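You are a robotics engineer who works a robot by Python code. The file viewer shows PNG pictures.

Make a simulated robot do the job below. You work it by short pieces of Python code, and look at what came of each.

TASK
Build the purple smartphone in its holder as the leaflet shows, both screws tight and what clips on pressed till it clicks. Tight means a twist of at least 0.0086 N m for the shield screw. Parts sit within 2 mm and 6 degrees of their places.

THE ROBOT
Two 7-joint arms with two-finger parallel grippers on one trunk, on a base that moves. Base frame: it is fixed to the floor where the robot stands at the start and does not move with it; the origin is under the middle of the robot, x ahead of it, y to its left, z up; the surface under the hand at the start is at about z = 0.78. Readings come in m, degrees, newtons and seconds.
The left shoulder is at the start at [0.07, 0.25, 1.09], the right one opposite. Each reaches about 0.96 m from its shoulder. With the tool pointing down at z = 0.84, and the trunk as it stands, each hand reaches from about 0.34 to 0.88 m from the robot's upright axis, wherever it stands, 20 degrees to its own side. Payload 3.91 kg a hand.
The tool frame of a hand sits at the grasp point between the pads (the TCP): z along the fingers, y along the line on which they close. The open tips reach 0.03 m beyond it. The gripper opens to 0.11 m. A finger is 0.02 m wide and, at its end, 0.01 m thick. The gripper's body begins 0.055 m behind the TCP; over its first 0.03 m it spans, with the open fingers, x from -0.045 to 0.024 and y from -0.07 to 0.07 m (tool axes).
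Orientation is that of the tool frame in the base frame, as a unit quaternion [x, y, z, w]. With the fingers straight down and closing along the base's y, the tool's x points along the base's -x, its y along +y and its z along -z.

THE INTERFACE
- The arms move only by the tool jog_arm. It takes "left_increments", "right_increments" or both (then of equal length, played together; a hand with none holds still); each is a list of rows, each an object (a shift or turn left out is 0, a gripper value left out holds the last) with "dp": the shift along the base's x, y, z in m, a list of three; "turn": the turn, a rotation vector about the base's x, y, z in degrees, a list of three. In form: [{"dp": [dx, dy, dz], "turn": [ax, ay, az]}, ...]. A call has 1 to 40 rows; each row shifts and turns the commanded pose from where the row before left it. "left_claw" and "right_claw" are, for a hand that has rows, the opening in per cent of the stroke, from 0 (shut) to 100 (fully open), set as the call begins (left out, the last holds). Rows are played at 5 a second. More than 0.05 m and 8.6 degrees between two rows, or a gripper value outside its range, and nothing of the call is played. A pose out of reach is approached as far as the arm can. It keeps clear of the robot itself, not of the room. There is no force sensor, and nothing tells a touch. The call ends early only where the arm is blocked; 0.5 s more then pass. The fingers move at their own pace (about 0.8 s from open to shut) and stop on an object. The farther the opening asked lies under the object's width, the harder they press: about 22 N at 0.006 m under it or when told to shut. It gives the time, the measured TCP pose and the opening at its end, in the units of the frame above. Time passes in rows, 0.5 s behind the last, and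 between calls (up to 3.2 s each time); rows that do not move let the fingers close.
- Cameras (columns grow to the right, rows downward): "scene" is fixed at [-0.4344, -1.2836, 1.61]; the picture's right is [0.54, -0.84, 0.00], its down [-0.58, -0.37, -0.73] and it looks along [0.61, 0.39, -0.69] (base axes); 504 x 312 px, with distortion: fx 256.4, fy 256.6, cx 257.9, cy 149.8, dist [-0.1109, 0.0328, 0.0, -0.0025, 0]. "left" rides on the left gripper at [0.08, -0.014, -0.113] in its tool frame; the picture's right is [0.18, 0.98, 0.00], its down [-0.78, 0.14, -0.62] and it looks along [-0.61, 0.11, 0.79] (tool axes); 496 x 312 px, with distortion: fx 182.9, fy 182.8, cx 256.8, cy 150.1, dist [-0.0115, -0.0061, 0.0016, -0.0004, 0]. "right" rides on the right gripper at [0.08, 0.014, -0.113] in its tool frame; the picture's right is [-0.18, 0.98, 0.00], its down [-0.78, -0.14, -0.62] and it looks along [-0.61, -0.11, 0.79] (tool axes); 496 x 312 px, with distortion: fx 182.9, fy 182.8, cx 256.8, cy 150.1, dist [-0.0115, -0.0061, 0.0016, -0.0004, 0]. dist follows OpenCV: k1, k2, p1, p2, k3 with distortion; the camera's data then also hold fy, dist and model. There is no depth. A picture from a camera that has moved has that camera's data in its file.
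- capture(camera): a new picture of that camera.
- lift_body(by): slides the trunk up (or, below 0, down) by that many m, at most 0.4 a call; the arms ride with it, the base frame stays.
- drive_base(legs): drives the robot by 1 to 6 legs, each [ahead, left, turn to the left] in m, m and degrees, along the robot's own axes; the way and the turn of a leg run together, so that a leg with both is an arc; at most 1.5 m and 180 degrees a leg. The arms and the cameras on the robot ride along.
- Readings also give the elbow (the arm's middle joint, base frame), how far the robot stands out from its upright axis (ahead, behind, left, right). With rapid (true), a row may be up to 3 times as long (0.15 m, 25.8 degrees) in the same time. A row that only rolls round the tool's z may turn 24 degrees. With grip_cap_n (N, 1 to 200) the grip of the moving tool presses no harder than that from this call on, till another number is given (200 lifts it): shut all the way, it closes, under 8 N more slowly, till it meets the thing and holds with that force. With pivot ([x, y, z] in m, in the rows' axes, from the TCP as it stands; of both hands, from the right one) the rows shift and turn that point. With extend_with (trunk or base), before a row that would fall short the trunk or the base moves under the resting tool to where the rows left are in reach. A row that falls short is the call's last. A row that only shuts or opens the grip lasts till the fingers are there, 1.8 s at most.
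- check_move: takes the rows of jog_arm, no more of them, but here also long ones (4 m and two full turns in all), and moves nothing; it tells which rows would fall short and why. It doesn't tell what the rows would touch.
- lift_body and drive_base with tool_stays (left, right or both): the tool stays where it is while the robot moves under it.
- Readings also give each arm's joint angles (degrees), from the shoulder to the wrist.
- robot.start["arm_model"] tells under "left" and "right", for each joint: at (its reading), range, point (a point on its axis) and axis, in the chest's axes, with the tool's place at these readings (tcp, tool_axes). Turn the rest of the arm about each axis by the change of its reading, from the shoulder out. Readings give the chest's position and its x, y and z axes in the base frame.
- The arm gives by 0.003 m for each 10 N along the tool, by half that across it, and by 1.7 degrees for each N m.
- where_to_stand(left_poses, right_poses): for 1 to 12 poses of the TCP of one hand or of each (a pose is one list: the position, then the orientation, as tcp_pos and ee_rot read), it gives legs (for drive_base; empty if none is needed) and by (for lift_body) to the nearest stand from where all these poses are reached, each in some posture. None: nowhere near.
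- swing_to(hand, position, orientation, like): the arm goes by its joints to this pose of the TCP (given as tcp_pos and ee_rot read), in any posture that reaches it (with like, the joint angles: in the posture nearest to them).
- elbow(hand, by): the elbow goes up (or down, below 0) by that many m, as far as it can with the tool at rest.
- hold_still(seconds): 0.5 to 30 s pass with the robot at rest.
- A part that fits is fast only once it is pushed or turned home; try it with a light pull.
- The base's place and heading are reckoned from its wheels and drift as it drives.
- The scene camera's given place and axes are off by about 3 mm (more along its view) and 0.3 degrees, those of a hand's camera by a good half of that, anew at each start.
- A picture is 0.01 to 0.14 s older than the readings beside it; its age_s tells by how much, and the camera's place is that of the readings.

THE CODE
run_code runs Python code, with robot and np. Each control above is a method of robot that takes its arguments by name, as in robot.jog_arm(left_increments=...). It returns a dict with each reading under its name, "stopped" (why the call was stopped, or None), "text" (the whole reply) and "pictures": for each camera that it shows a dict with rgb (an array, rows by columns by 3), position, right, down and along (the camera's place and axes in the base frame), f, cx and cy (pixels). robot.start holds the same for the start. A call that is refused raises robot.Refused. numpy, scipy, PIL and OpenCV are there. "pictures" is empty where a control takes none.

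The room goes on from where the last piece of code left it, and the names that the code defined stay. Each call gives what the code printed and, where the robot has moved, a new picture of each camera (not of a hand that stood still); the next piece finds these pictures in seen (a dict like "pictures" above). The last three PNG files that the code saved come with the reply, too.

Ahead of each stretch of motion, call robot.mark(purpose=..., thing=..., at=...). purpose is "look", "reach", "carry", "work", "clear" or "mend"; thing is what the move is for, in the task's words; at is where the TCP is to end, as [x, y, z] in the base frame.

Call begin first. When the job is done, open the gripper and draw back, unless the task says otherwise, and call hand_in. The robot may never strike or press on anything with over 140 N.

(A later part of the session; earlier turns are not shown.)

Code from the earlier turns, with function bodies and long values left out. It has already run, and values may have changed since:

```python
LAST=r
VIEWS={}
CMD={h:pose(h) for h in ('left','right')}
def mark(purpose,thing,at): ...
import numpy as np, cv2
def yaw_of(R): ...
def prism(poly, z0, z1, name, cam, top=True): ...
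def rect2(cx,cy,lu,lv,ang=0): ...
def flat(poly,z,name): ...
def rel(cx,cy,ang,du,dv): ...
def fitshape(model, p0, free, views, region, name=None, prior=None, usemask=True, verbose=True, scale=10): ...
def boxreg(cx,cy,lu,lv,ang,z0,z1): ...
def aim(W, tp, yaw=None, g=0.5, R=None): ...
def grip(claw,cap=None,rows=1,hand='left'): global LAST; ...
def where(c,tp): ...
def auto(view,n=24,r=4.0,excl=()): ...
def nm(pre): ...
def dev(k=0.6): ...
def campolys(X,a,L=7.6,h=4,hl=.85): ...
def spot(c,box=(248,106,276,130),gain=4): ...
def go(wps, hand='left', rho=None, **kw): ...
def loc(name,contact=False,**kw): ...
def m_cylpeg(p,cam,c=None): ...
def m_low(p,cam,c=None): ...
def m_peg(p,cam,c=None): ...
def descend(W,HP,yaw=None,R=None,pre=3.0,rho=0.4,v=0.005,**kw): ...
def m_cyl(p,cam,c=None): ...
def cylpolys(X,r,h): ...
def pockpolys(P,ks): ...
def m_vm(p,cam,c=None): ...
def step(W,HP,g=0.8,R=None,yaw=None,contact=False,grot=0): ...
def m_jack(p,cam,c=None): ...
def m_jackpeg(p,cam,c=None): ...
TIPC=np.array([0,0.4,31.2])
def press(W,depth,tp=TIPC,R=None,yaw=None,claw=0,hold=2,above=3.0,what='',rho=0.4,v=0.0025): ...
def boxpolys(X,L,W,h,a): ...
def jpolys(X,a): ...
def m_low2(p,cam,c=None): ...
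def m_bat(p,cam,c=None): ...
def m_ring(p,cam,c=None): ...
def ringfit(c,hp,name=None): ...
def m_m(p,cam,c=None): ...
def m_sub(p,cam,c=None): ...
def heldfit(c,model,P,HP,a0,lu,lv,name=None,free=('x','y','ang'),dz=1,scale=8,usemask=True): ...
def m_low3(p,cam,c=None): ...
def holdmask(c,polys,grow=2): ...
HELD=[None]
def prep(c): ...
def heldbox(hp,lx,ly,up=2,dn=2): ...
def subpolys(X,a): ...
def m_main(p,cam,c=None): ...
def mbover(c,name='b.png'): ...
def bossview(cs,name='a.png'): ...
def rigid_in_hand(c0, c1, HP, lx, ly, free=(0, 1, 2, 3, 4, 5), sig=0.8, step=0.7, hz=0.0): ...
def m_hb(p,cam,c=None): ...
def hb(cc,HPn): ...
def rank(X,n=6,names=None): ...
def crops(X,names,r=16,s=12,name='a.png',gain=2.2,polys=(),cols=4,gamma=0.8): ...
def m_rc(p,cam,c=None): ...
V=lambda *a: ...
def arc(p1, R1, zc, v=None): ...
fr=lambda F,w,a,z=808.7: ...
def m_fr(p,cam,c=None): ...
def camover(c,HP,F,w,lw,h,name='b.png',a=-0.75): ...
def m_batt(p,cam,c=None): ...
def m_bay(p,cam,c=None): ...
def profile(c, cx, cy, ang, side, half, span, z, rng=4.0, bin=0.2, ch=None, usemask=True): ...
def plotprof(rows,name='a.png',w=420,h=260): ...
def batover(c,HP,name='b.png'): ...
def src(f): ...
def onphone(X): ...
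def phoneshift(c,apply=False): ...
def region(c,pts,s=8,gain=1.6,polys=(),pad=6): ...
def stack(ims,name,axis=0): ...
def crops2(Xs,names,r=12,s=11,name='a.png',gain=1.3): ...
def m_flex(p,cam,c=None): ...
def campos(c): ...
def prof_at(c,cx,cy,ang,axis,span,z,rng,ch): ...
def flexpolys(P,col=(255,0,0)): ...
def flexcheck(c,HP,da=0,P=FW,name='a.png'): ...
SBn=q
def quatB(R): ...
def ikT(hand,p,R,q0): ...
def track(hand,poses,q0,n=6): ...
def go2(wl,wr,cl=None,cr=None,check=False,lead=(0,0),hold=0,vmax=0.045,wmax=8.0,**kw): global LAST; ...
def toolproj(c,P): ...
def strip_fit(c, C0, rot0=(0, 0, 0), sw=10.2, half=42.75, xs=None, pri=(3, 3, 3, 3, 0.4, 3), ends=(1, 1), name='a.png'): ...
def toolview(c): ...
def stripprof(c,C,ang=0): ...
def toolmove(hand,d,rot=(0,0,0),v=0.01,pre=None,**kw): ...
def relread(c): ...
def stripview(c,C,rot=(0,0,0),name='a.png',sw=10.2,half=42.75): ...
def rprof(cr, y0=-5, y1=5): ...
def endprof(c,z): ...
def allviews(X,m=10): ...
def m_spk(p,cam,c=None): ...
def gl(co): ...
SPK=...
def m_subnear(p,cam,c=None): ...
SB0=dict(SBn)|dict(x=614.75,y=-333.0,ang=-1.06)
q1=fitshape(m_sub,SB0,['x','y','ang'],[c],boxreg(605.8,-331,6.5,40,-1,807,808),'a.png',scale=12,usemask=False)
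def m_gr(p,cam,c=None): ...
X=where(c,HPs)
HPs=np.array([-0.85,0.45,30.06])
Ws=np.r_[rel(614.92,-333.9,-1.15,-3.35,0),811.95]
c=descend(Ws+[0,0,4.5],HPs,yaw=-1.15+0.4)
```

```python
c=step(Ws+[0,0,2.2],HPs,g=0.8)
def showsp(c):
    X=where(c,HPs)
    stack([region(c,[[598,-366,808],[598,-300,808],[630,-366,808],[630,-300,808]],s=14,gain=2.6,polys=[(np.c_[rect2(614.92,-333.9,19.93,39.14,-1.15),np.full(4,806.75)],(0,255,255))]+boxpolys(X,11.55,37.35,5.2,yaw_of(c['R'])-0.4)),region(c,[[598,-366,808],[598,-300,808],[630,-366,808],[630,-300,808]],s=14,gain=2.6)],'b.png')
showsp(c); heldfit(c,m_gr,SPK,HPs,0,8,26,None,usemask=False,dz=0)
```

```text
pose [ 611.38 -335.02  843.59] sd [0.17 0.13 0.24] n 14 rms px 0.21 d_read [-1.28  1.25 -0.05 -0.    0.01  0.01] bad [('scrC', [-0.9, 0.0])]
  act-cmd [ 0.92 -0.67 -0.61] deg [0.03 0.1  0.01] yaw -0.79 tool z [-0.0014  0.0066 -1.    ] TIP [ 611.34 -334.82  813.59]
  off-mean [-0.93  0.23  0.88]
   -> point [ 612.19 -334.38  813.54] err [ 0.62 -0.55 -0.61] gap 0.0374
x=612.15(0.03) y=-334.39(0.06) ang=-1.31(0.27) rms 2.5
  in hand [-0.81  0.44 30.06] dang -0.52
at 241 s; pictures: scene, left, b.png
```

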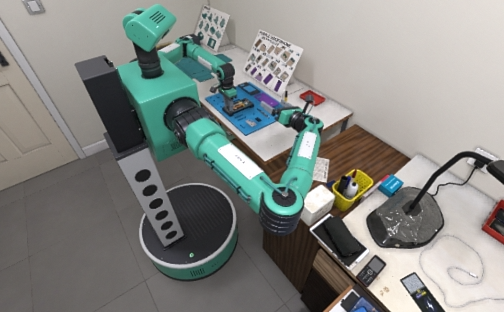

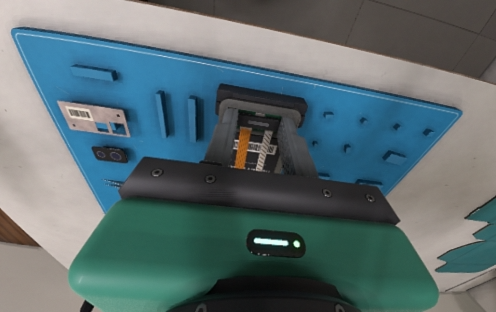

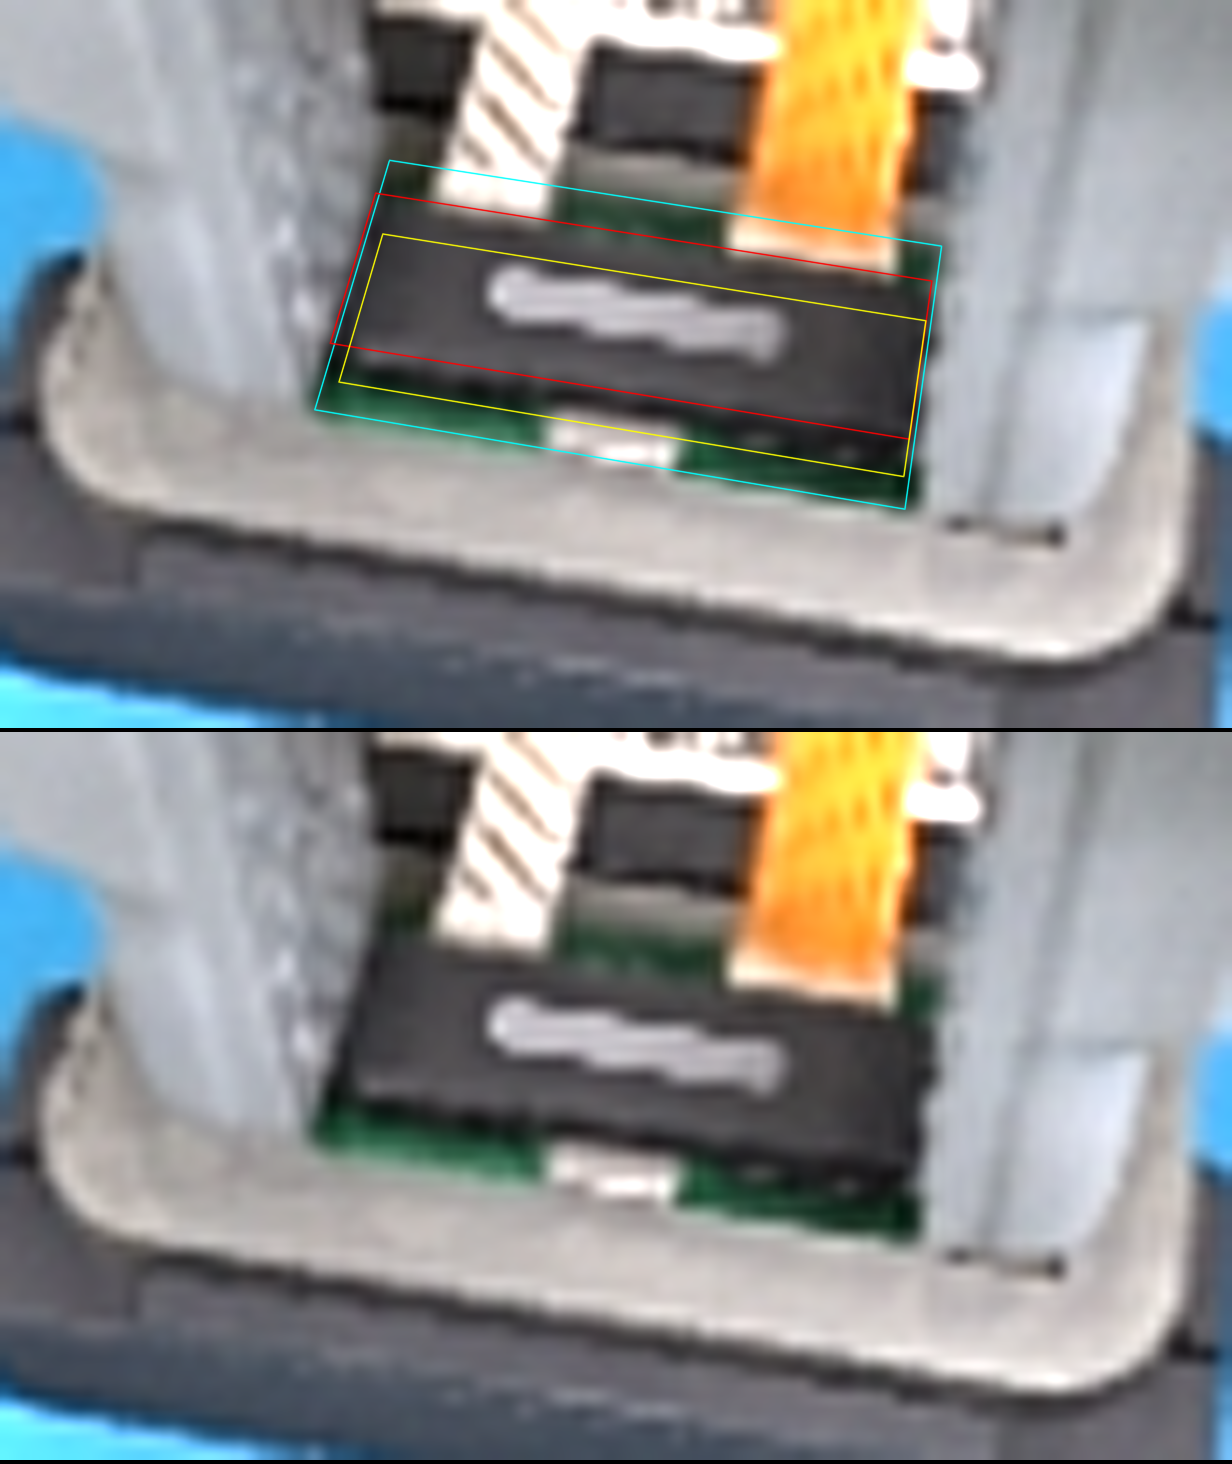

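```python
Ws=np.array([611.55,-334.2,811.95])
c=step(Ws+[0,0,0.0],HPs,g=0.9,contact=True)
showsp(c); heldfit(c,m_gr,SPK,HPs,0,8,26,None,usemask=False,dz=0)
```

```text
pose [ 611.11 -334.82  842.26] sd [0.18 0.14 0.24] n 13 rms px 0.22 d_read [-0.44  0.07 -0.27 -0.    0.01 -0.04] bad [('scrC', [-0.9, 0.2])]
  act-cmd [0.31 0.03 0.25] deg [-0.02  0.03  0.  ] yaw -0.79 tool z [-0.0019  0.0062 -1.    ] TIP [ 611.05 -334.63  812.26]
  off-mean [-0.62  0.27  1.11]
   -> point [ 611.9 -334.2  812.2] err [0.35 0.   0.25] gap 0.0376
x=611.83(0.03) y=-334.22(0.06) ang=-1.11(0.30) rms 2.3
  in hand [-0.77  0.43 30.06] dang -0.32
at 242 s; pictures: scene, b.png
```

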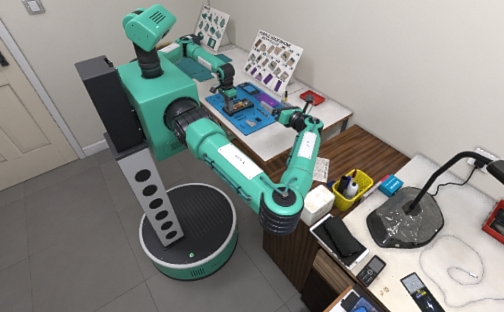

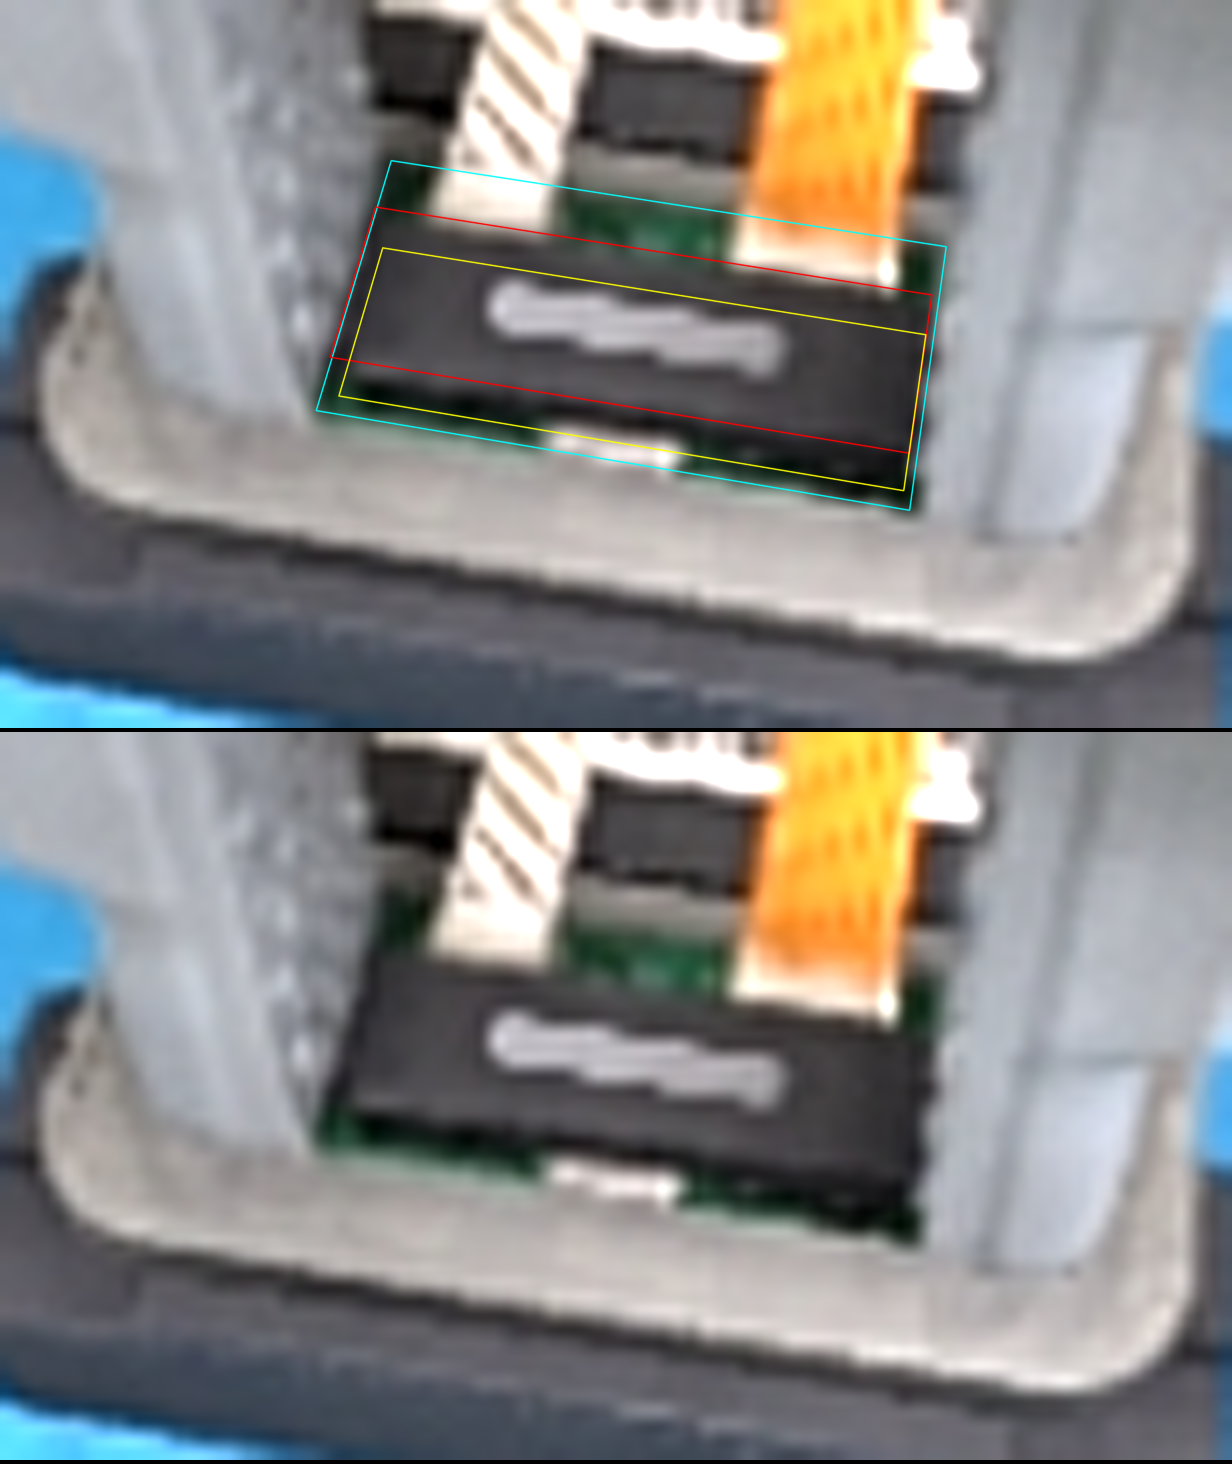

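```python
p,R=CMD['left']
mark('clear','speaker',p+[0,0,0.007])
grip(39,200); HELD[0]=None
go([(p+[0,0,0.0065],None,0.008)],quiet=True)
c=loc('sp5')
g1=fitshape(m_gr,SPK|dict(x=611.9,y=-334.2,z=812.0,ang=-1.1),['x','y','ang'],[c],boxreg(611.9,-334.2,8,26,-1,812,812),None,usemask=False)
stack([region(c,[[598,-366,808],[598,-300,808],[630,-366,808],[630,-300,808]],s=14,gain=2.6,polys=[(np.c_[rect2(614.92,-334.2,19.93,39.14,-1.15),np.full(4,806.75)],(0,255,255))]+boxpolys([g1['x'],g1['y'],812],11.55,37.35,5.2,-1.1)),region(c,[[598,-366,808],[598,-300,808],[630,-366,808],[630,-300,808]],s=14,gain=2.6)],'b.png')
```

```text
t=242.1 gap 0.0426 None
pose [ 611.17 -335.75  847.18] sd [0.18 0.15 0.24] n 14 rms px 0.14 d_read [-0.75  0.95 -0.22 -0.01 -0.    0.02] bad []
  act-cmd [ 0.07 -0.92 -1.58] deg [-0.28 -0.38 -0.02] yaw -0.80 tool z [ 0.0047  0.0014 -1.    ] TIP [ 611.31 -335.71  817.18]
  off-mean [-0.55 -0.66 -0.47]
x=611.02(0.02) y=-333.62(0.06) ang=-1.01(0.28) rms 2.5
at 243 s; pictures: scene, left, b.png
```

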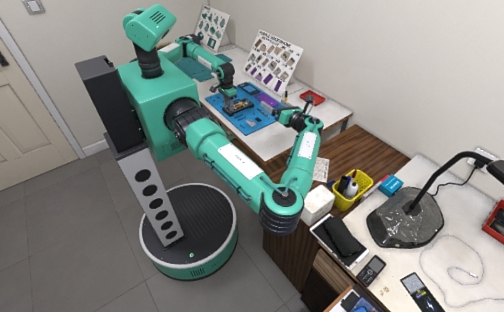

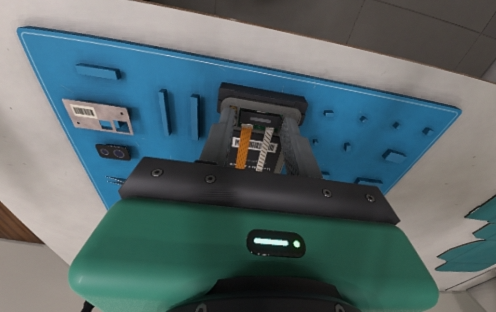

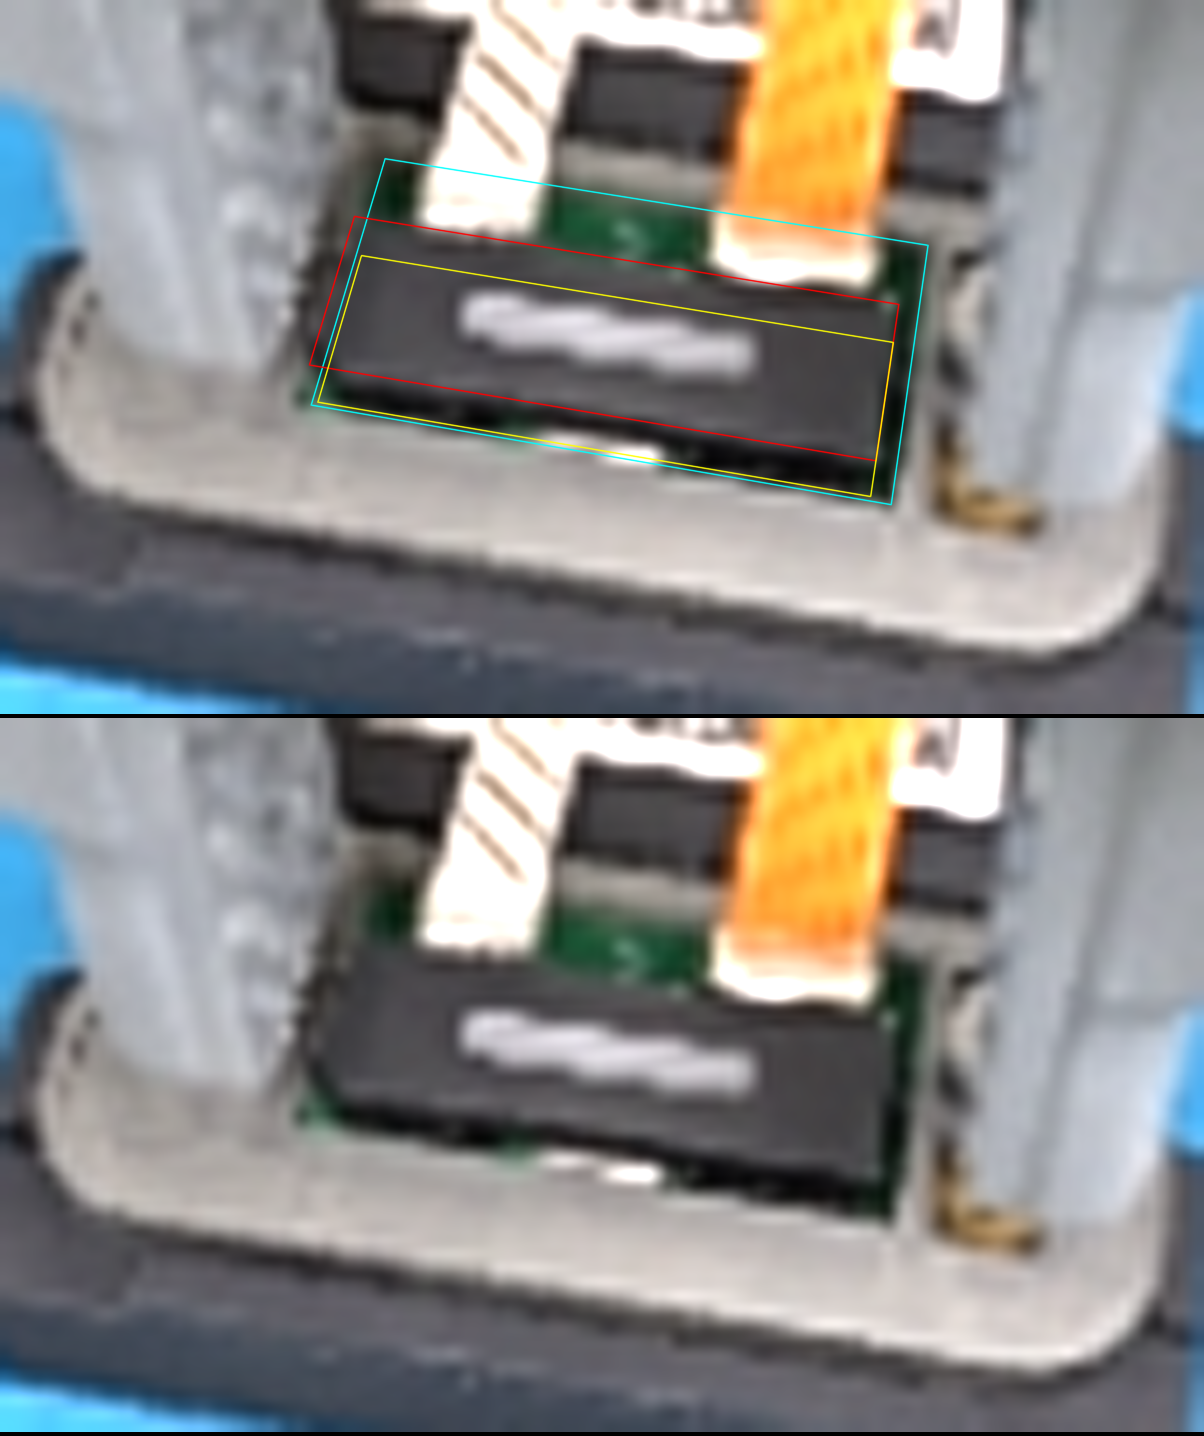

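```python
print(TIPC)
c=press([608.6,-333.7,810.7],3.6,what='speaker',yaw=-0.8)
```

```text
[ 0.   0.4 31.2]
pose [ 608.4  -333.85  843.17] sd [0.22 0.15 0.29] n 11 rms px 0.19 d_read [ 0.39  0.74 -0.42 -0.   -0.    0.06] bad []
  act-cmd [-0.1   0.28  4.87] deg [-0.14  0.11 -0.07] yaw -0.88 tool z [ 0.0013 -0.0016 -1.    ] TIP [ 608.44 -333.9   813.17]
  off-mean [-0.32  0.06  4.68]
   -> pressed at [ 608.44 -333.5   811.97] about 15 N
at 244 s; pictures: scene, left
```

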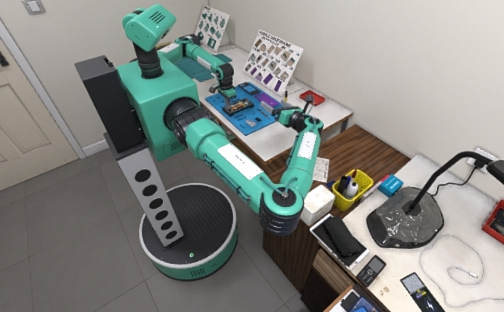

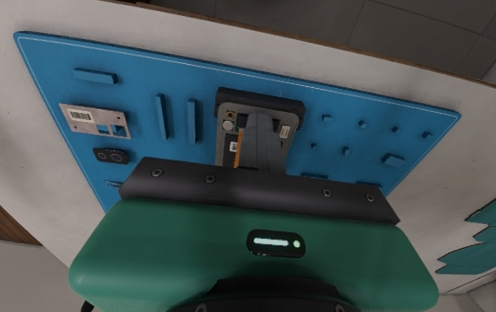

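```python
p,R=CMD['left']
mark('clear','speaker',p+[0,0,0.008])
go([(p+[0,0,0.0075],None,0.01)],quiet=True,rho=0.4)
go([(p+[0,-0.001,0.012],None,0.004)],quiet=True,claw=64,hold=1)
c=loc('sp6',ba=1)
g2=fitshape(m_gr,SPK|dict(x=611.5,y=-333.7,z=812.0,ang=-1.1),['x','y','ang'],[c],boxreg(611.2,-333.7,8,26,-1,812,812),None,usemask=False)
stack([region(c,[[598,-366,808],[598,-300,808],[630,-366,808],[630,-300,808]],s=14,gain=2.6,polys=[(np.c_[rect2(614.92,-333.7,19.93,39.14,-1.15),np.full(4,806.75)],(0,255,255))]+boxpolys([g2['x'],g2['y'],812],11.55,37.35,5.2,-1.1)),region(c,[[598,-366,808],[598,-300,808],[630,-366,808],[630,-300,808]],s=14,gain=2.6)],'b.png')
```

```text
pose [ 608.65 -335.22  855.36] sd [0.26 0.21 0.33] n 13 rms px 0.15 d_read [ 0.04 -0.08 -0.73  0.01  0.01 -0.04] bad []
  act-cmd [ 0.25 -0.37  0.2 ] deg [ 0.11  0.24 -0.09] yaw -0.97 tool z [-0.0028  0.0003 -1.    ] TIP [ 608.57 -335.21  825.37]
  off-mean [ 0.13 -0.35  0.2 ]
x=611.41(0.02) y=-334.45(0.04) ang=-0.70(0.17) rms 1.7
at 246 s; pictures: scene, left, b.png
```

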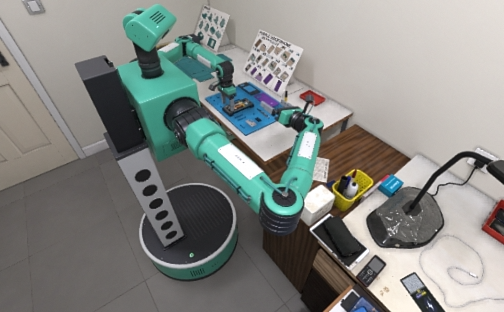

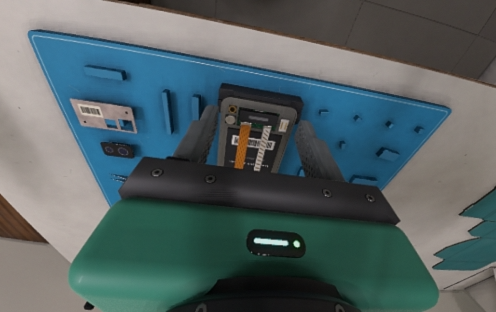

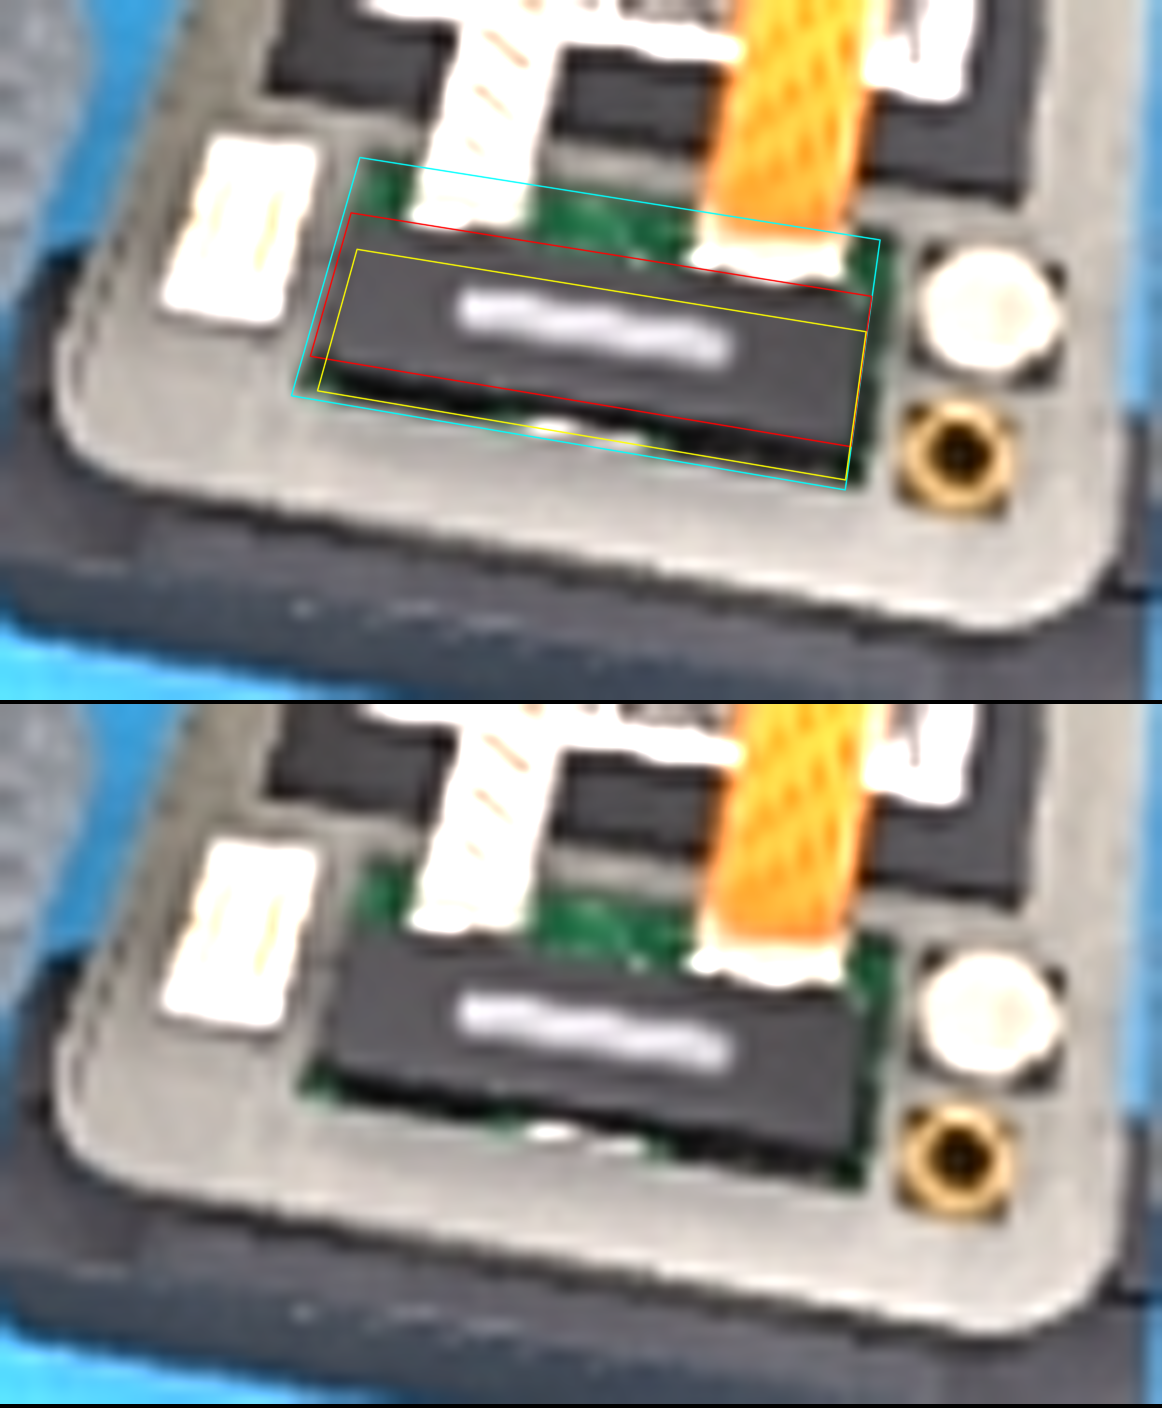

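```python
def m_ped(p,cam,c=None): return prism(rect2(p['x'],p['y'],p['W'],p['L'],p['ang']),787.1,p['z'],'p',cam)
PD=fitshape(m_ped,dict(x=599.8,y=-486,z=795,W=10,L=32,ang=-0.6),['x','y','z','W','L'],V('sp4','sp6'),boxreg(600,-486,18,42,0,787,797),'a.png',scale=8)
auto('sp6')
Wsp2=np.array([g2['x'],g2['y'],812.0])
HPt=np.array([0,0.3,31.2-1.0])
p,R=aim(Wsp2,HPt,yaw=-0.9)
mark('work','speaker',p)
c=descend(Wsp2+[0,0,0.6],HPt,yaw=-0.9,claw=39)
```

```text
x=598.30(0.11) y=-486.06(0.16) z=790.76(0.26) W=8.20(0.14) L=32.40(0.27) rms 6.5
auto {'batt': 5, 'phone': 10, 'shield': 5}
pose [ 612.35 -335.99  842.23] sd [0.17 0.12 0.23] n 15 rms px 0.13 d_read [-0.16  0.36 -0.88 -0.   -0.   -0.01] bad []
  act-cmd [ 0.9  -1.24 -0.57] deg [0.08 0.21 0.01] yaw -0.93 tool z [-0.0051  0.0016 -1.    ] TIP [ 612.19 -335.94  812.23]
  off-mean [ 0.95 -1.38 -0.49]
   -> point [ 612.2  -335.64  812.03] err [ 0.79 -1.2  -0.57] in tool [-0.81 -1.18  0.57] gap 0.0429
at 247 s; pictures: scene, left, a.png
```

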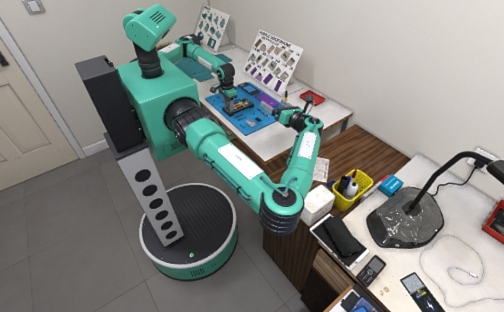

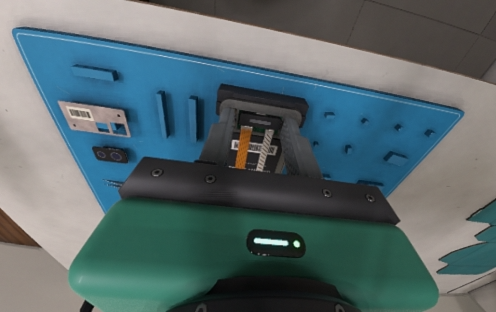

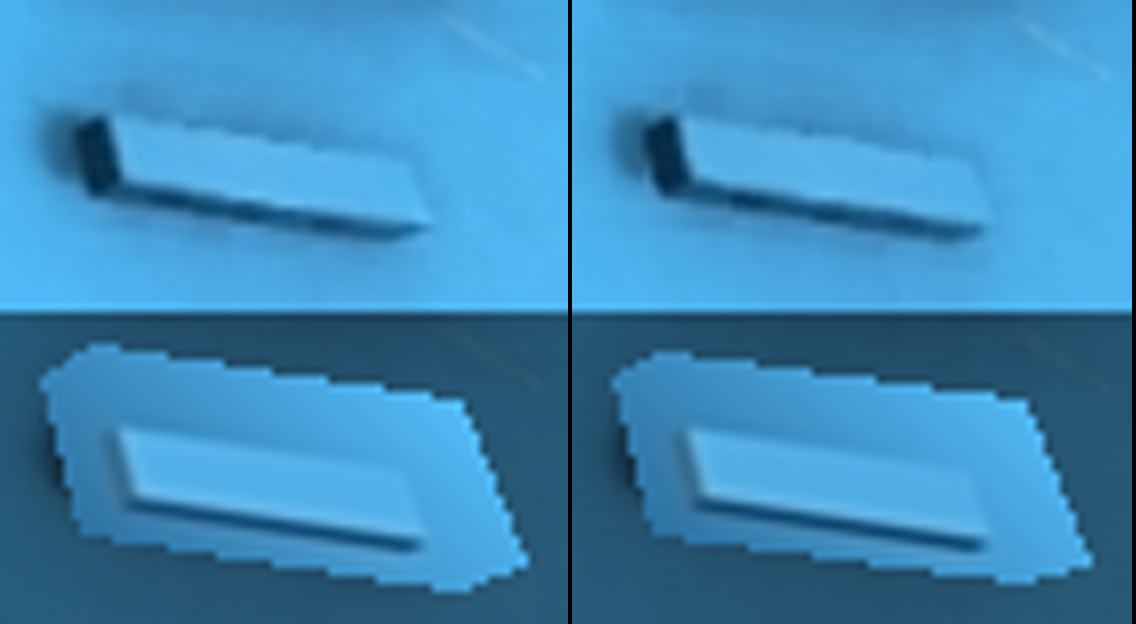

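```python
def m_ped(p,cam,c=None): return prism(rect2(p['x'],p['y'],p['W'],p['L'],p['ang']),p['z']-p['h'],p['z'],'p',cam)
for z0 in (792,):
    PD=fitshape(m_ped,dict(x=598.8,y=-483.5,z=z0,h=5,W=8.5,L=34,ang=-0.6),['x','y','h','W','L'],V('sp4','sp6'),boxreg(599,-484,16,44,0,787,795),'a.png',scale=8)
    PD=fitshape(m_ped,PD,['x','y','z','h','W','L'],V('sp4','sp6')+[VIEWS['sp5'],c],boxreg(599,-484,16,44,0,787,795),None,scale=8)
cc=VIEWS['fo8']
stack([region(cc,[[590,-510,797],[612,-510,797],[590,-460,787],[612,-460,797]],s=14,gain=2.0,polys=boxpolys([PD['x'],PD['y'],PD['z']],PD['W'],PD['L'],PD['h'],-0.6)+boxpolys([599.72,-485.88,800.0],11.55,37.35,4.7,-0.6)),region(cc,[[590,-510,797],[612,-510,797],[590,-460,787],[612,-460,797]],s=14,gain=2.0)],'b.png')
```

```text
x=597.94(0.03) y=-484.57(0.05) h=7.66(0.07) W=7.64(0.05) L=33.87(0.09) rms 3.8
x=597.87(0.03) y=-484.46(0.05) z=792.22(0.07) h=7.67(0.06) W=7.68(0.04) L=33.93(0.06) rms 3.9
at 247 s; pictures: a.png, b.png
```

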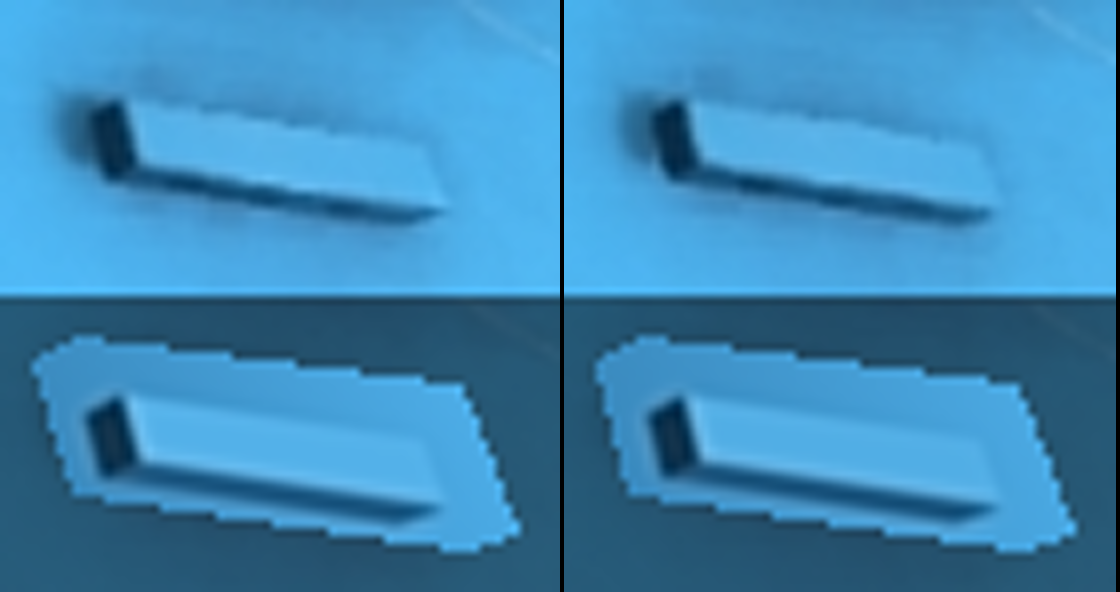

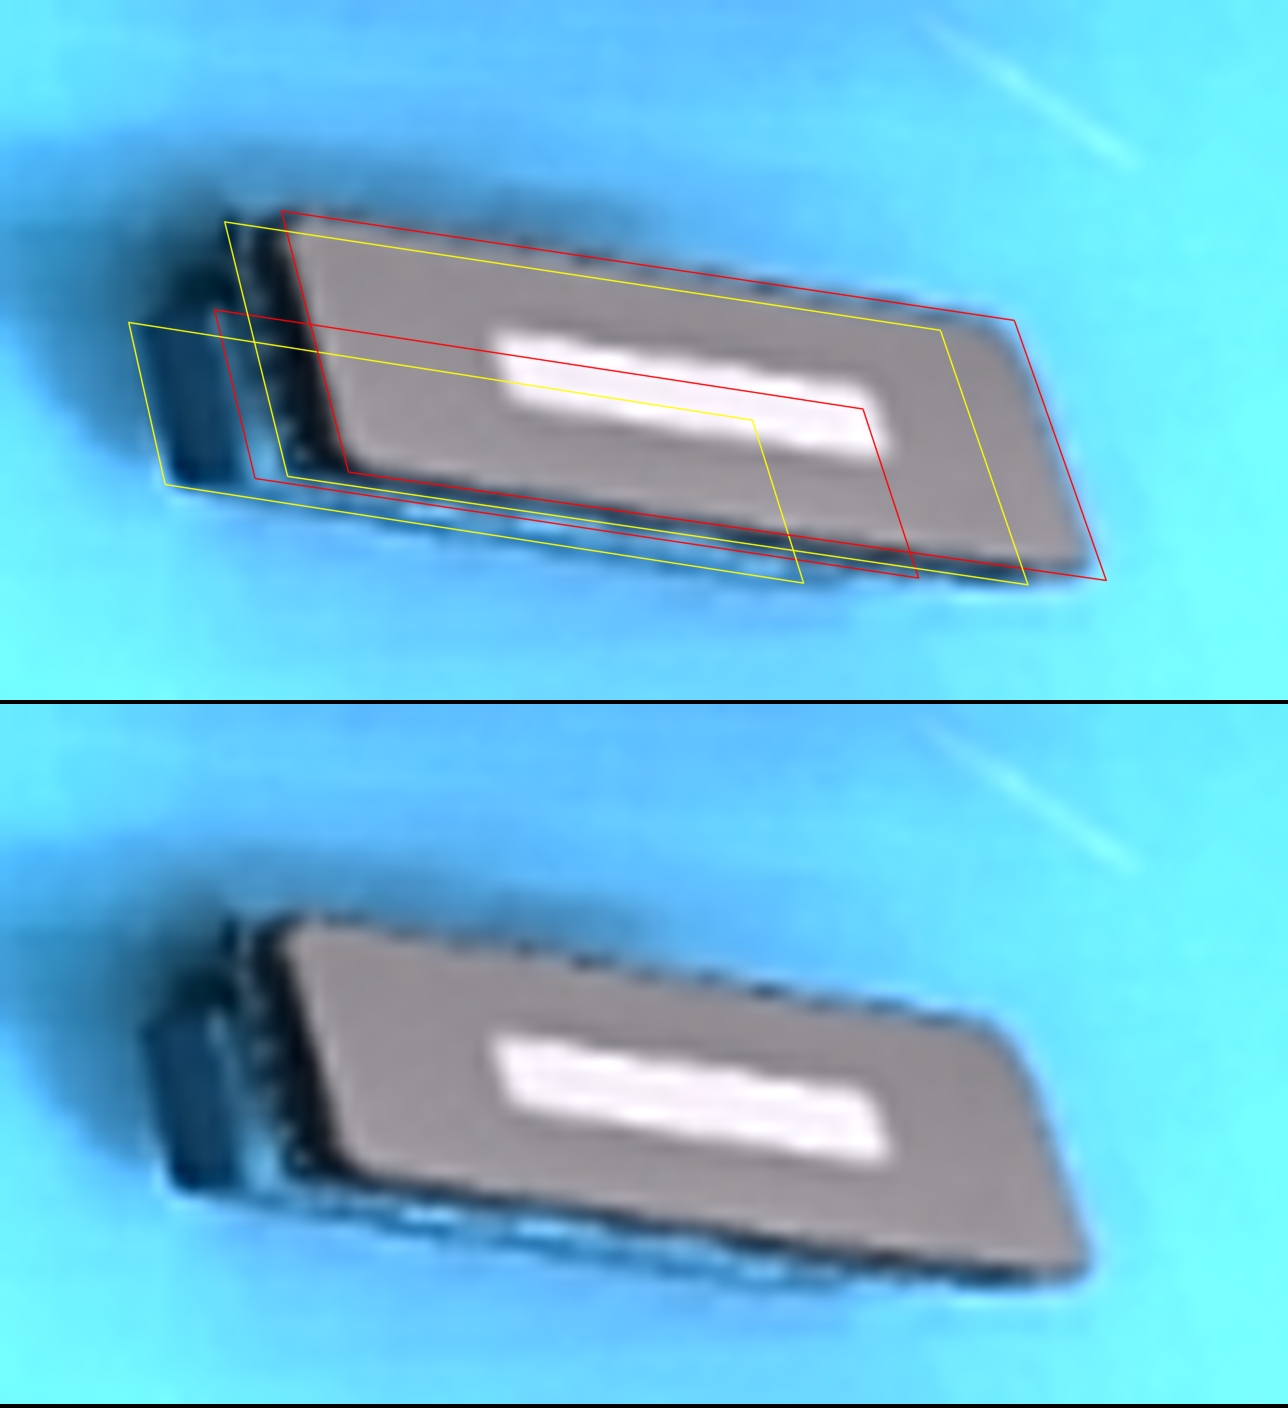

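```python
c=step(Wsp2+[0.3,0,-0.1],HPt,g=0.8)
grip(0,2.5)
c0=loc('sp7',n=4)
p,R=CMD['left']
go([(p+[0,0,0.0036],None,0.002)],quiet=True)
c1=loc('sp8',n=4); print('gap',LAST['left_finger_gap'])
for cc in (c0,c1):
    try: fitshape(m_gr,g2,['x','y'],[cc],boxreg(611.4,-334.4,8,22,-1,812,812),None,usemask=False)
    except Exception as e: print(e)
stack([region(cc,[[598,-366,808],[598,-300,808],[630,-366,808],[630,-300,808]],s=12,gain=2.6,polys=boxpolys([g2['x'],g2['y'],812],11.55,37.35,5.2,-1.1)) for cc in (c0,c1)],'b.png')
```

```text
pose [ 611.54 -334.73  842.95] sd [0.18 0.13 0.24] n 16 rms px 0.14 d_read [ 0.15 -0.08 -1.16  0.    0.   -0.05] bad []
  act-cmd [-0.42  0.3   0.85] deg [-0.01 -0.09 -0.01] yaw -0.93 tool z [-0.0036  0.0014 -1.    ] TIP [ 611.43 -334.69  812.95]
  off-mean [ 0.53 -1.08  0.39]
   -> point [ 611.43 -334.39  812.75] err [-0.28  0.05  0.85] gap 0.0429
t=250.6 gap 0.0 None
pose [ 611.04 -334.95  843.13] sd [0.17 0.13 0.25] n 14 rms px 0.21 d_read [ 0.21  0.58 -0.93 -0.01 -0.01  0.02] bad [('ped2', [0.7, -0.0])]
  act-cmd [-0.5  -0.21  0.17] deg [-0.09 -0.3   0.33] yaw -0.60 tool z [ 0.0016 -0.0002 -1.    ] TIP [ 611.09 -334.95  813.13]
  off-mean [-0.   -1.29  0.56]
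pose [ 611.96 -334.57  846.08] sd [0.17 0.13 0.25] n 15 rms px 0.20 d_read [-0.28 -0.32 -0.49 -0.01 -0.02 -0.01] bad [('ped2', [0.7, 0.1])]
  act-cmd [ 0.91  0.38 -0.65] deg [-0.    0.04 -0.01] yaw -0.61 tool z [ 0.0009 -0.0002 -1.    ] TIP [ 611.98 -334.57  816.08]
  off-mean [ 0.96 -0.91 -0.09]
gap 0.0
x=611.47(0.39) y=-334.82(0.91) rms 4.0
x=611.43(0.38) y=-334.59(0.79) rms 5.0
at 251 s; pictures: scene, left, b.png
```

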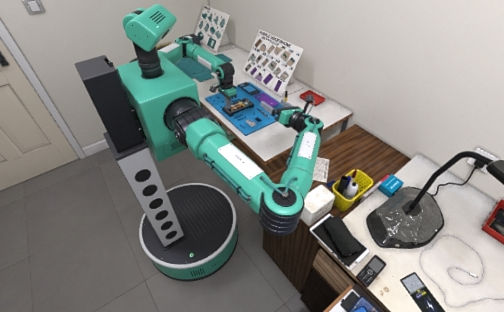

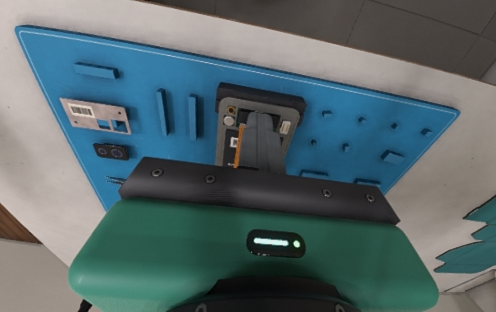

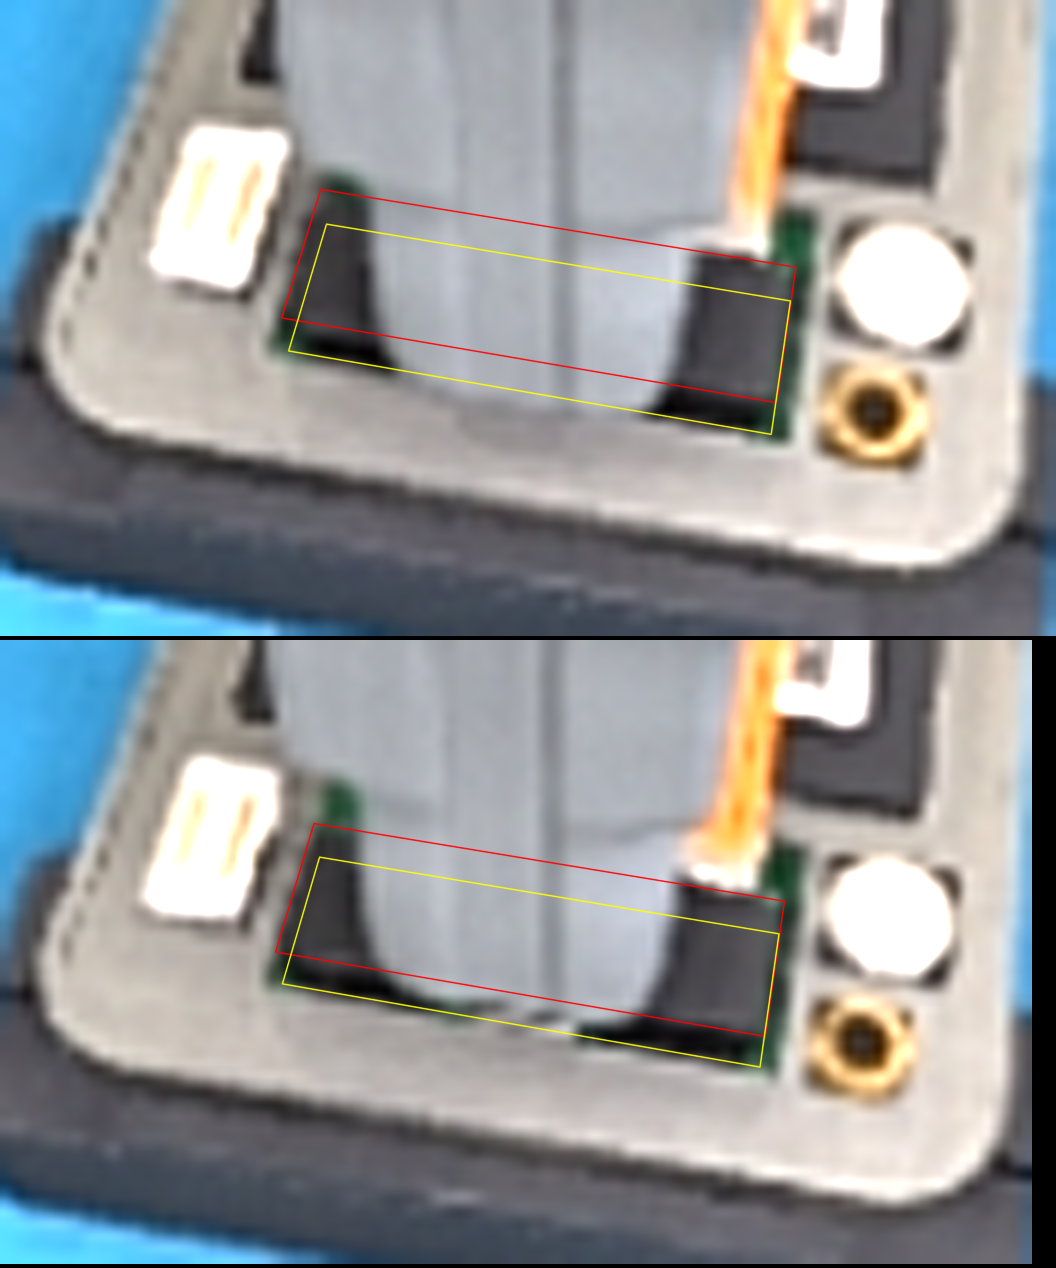

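```python
p,R=aim(Wsp2+[0,0,-0.1],HPt,yaw=-0.9)
go([(CMD['left'][0],None)],claw=39,grip_cap_n=200,quiet=True,hold=1)
go([(p,R,0.003)],quiet=True)
c=loc(nm('d'),n=4); print(where(c,HPt)-Wsp2, where(c,TIPC))
```

```text
pose [ 611.87 -335.    842.36] sd [0.18 0.13 0.24] n 15 rms px 0.18 d_read [-0.04  0.45 -0.98  0.    0.   -0.03] bad []
  act-cmd [ 0.48 -0.26  0.26] deg [0.13 0.05 0.12] yaw -0.64 tool z [-0.0005  0.0021 -1.    ] TIP [ 611.86 -334.94  812.36]
  off-mean [ 1.35 -0.96  0.17]
[ 0.44947743 -0.19317221  0.16183028] [ 611.8606833  -334.53681539  811.16204006]
at 253 s; pictures: scene, left
```

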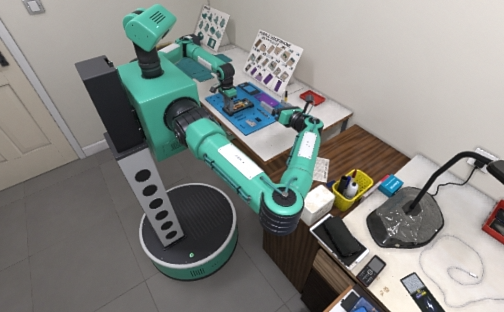

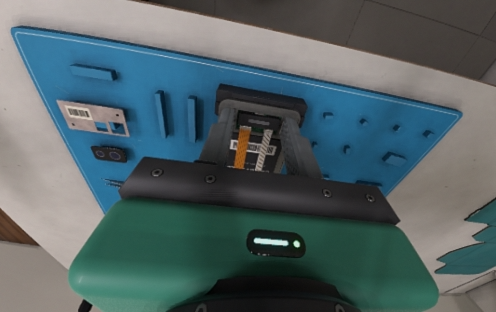

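```python
grip(0,2.5)
c0=loc('sp7',n=4)
if LAST['left_finger_gap']>0.03:
    p,R=CMD['left']
    go([(p+[0,0,0.0036],None,0.002)],quiet=True)
    c1=loc('sp8',n=4); print('gap',LAST['left_finger_gap'])
    stack([region(cc,[[598,-366,808],[598,-300,808],[630,-366,808],[630,-300,808]],s=12,gain=2.6,polys=boxpolys([g2['x'],g2['y'],812],11.55,37.35,5.2,-1.1)) for cc in (c0,c1)],'b.png')
```

```text
t=254.5 gap 0.0377 None
pose [ 611.84 -334.69  842.53] sd [0.17 0.13 0.24] n 15 rms px 0.20 d_read [-0.36  0.06 -1.53 -0.01 -0.   -0.02] bad [('ped2', [0.7, 0.1])]
  act-cmd [-0.03  0.31  0.17] deg [ 0.06 -0.09  0.03] yaw -0.60 tool z [ 0.0011  0.0032 -1.    ] TIP [ 611.88 -334.6   812.53]
  off-mean [ 1.11 -0.41  0.25]
pose [ 611.93 -336.49  846.17] sd [0.18 0.15 0.24] n 13 rms px 0.25 d_read [ 0.07 -0.65 -0.35 -0.02 -0.02  0.02] bad [('ped2', [0.9, -0.0])]
  act-cmd [ 0.09 -1.8   0.04] deg [ 0.01 -0.03  0.01] yaw -0.60 tool z [ 0.0016  0.0034 -1.    ] TIP [ 611.98 -336.39  816.17]
  off-mean [ 1.2  -2.1   0.18]
gap 0.0191
at 256 s; pictures: scene, left, b.png
```

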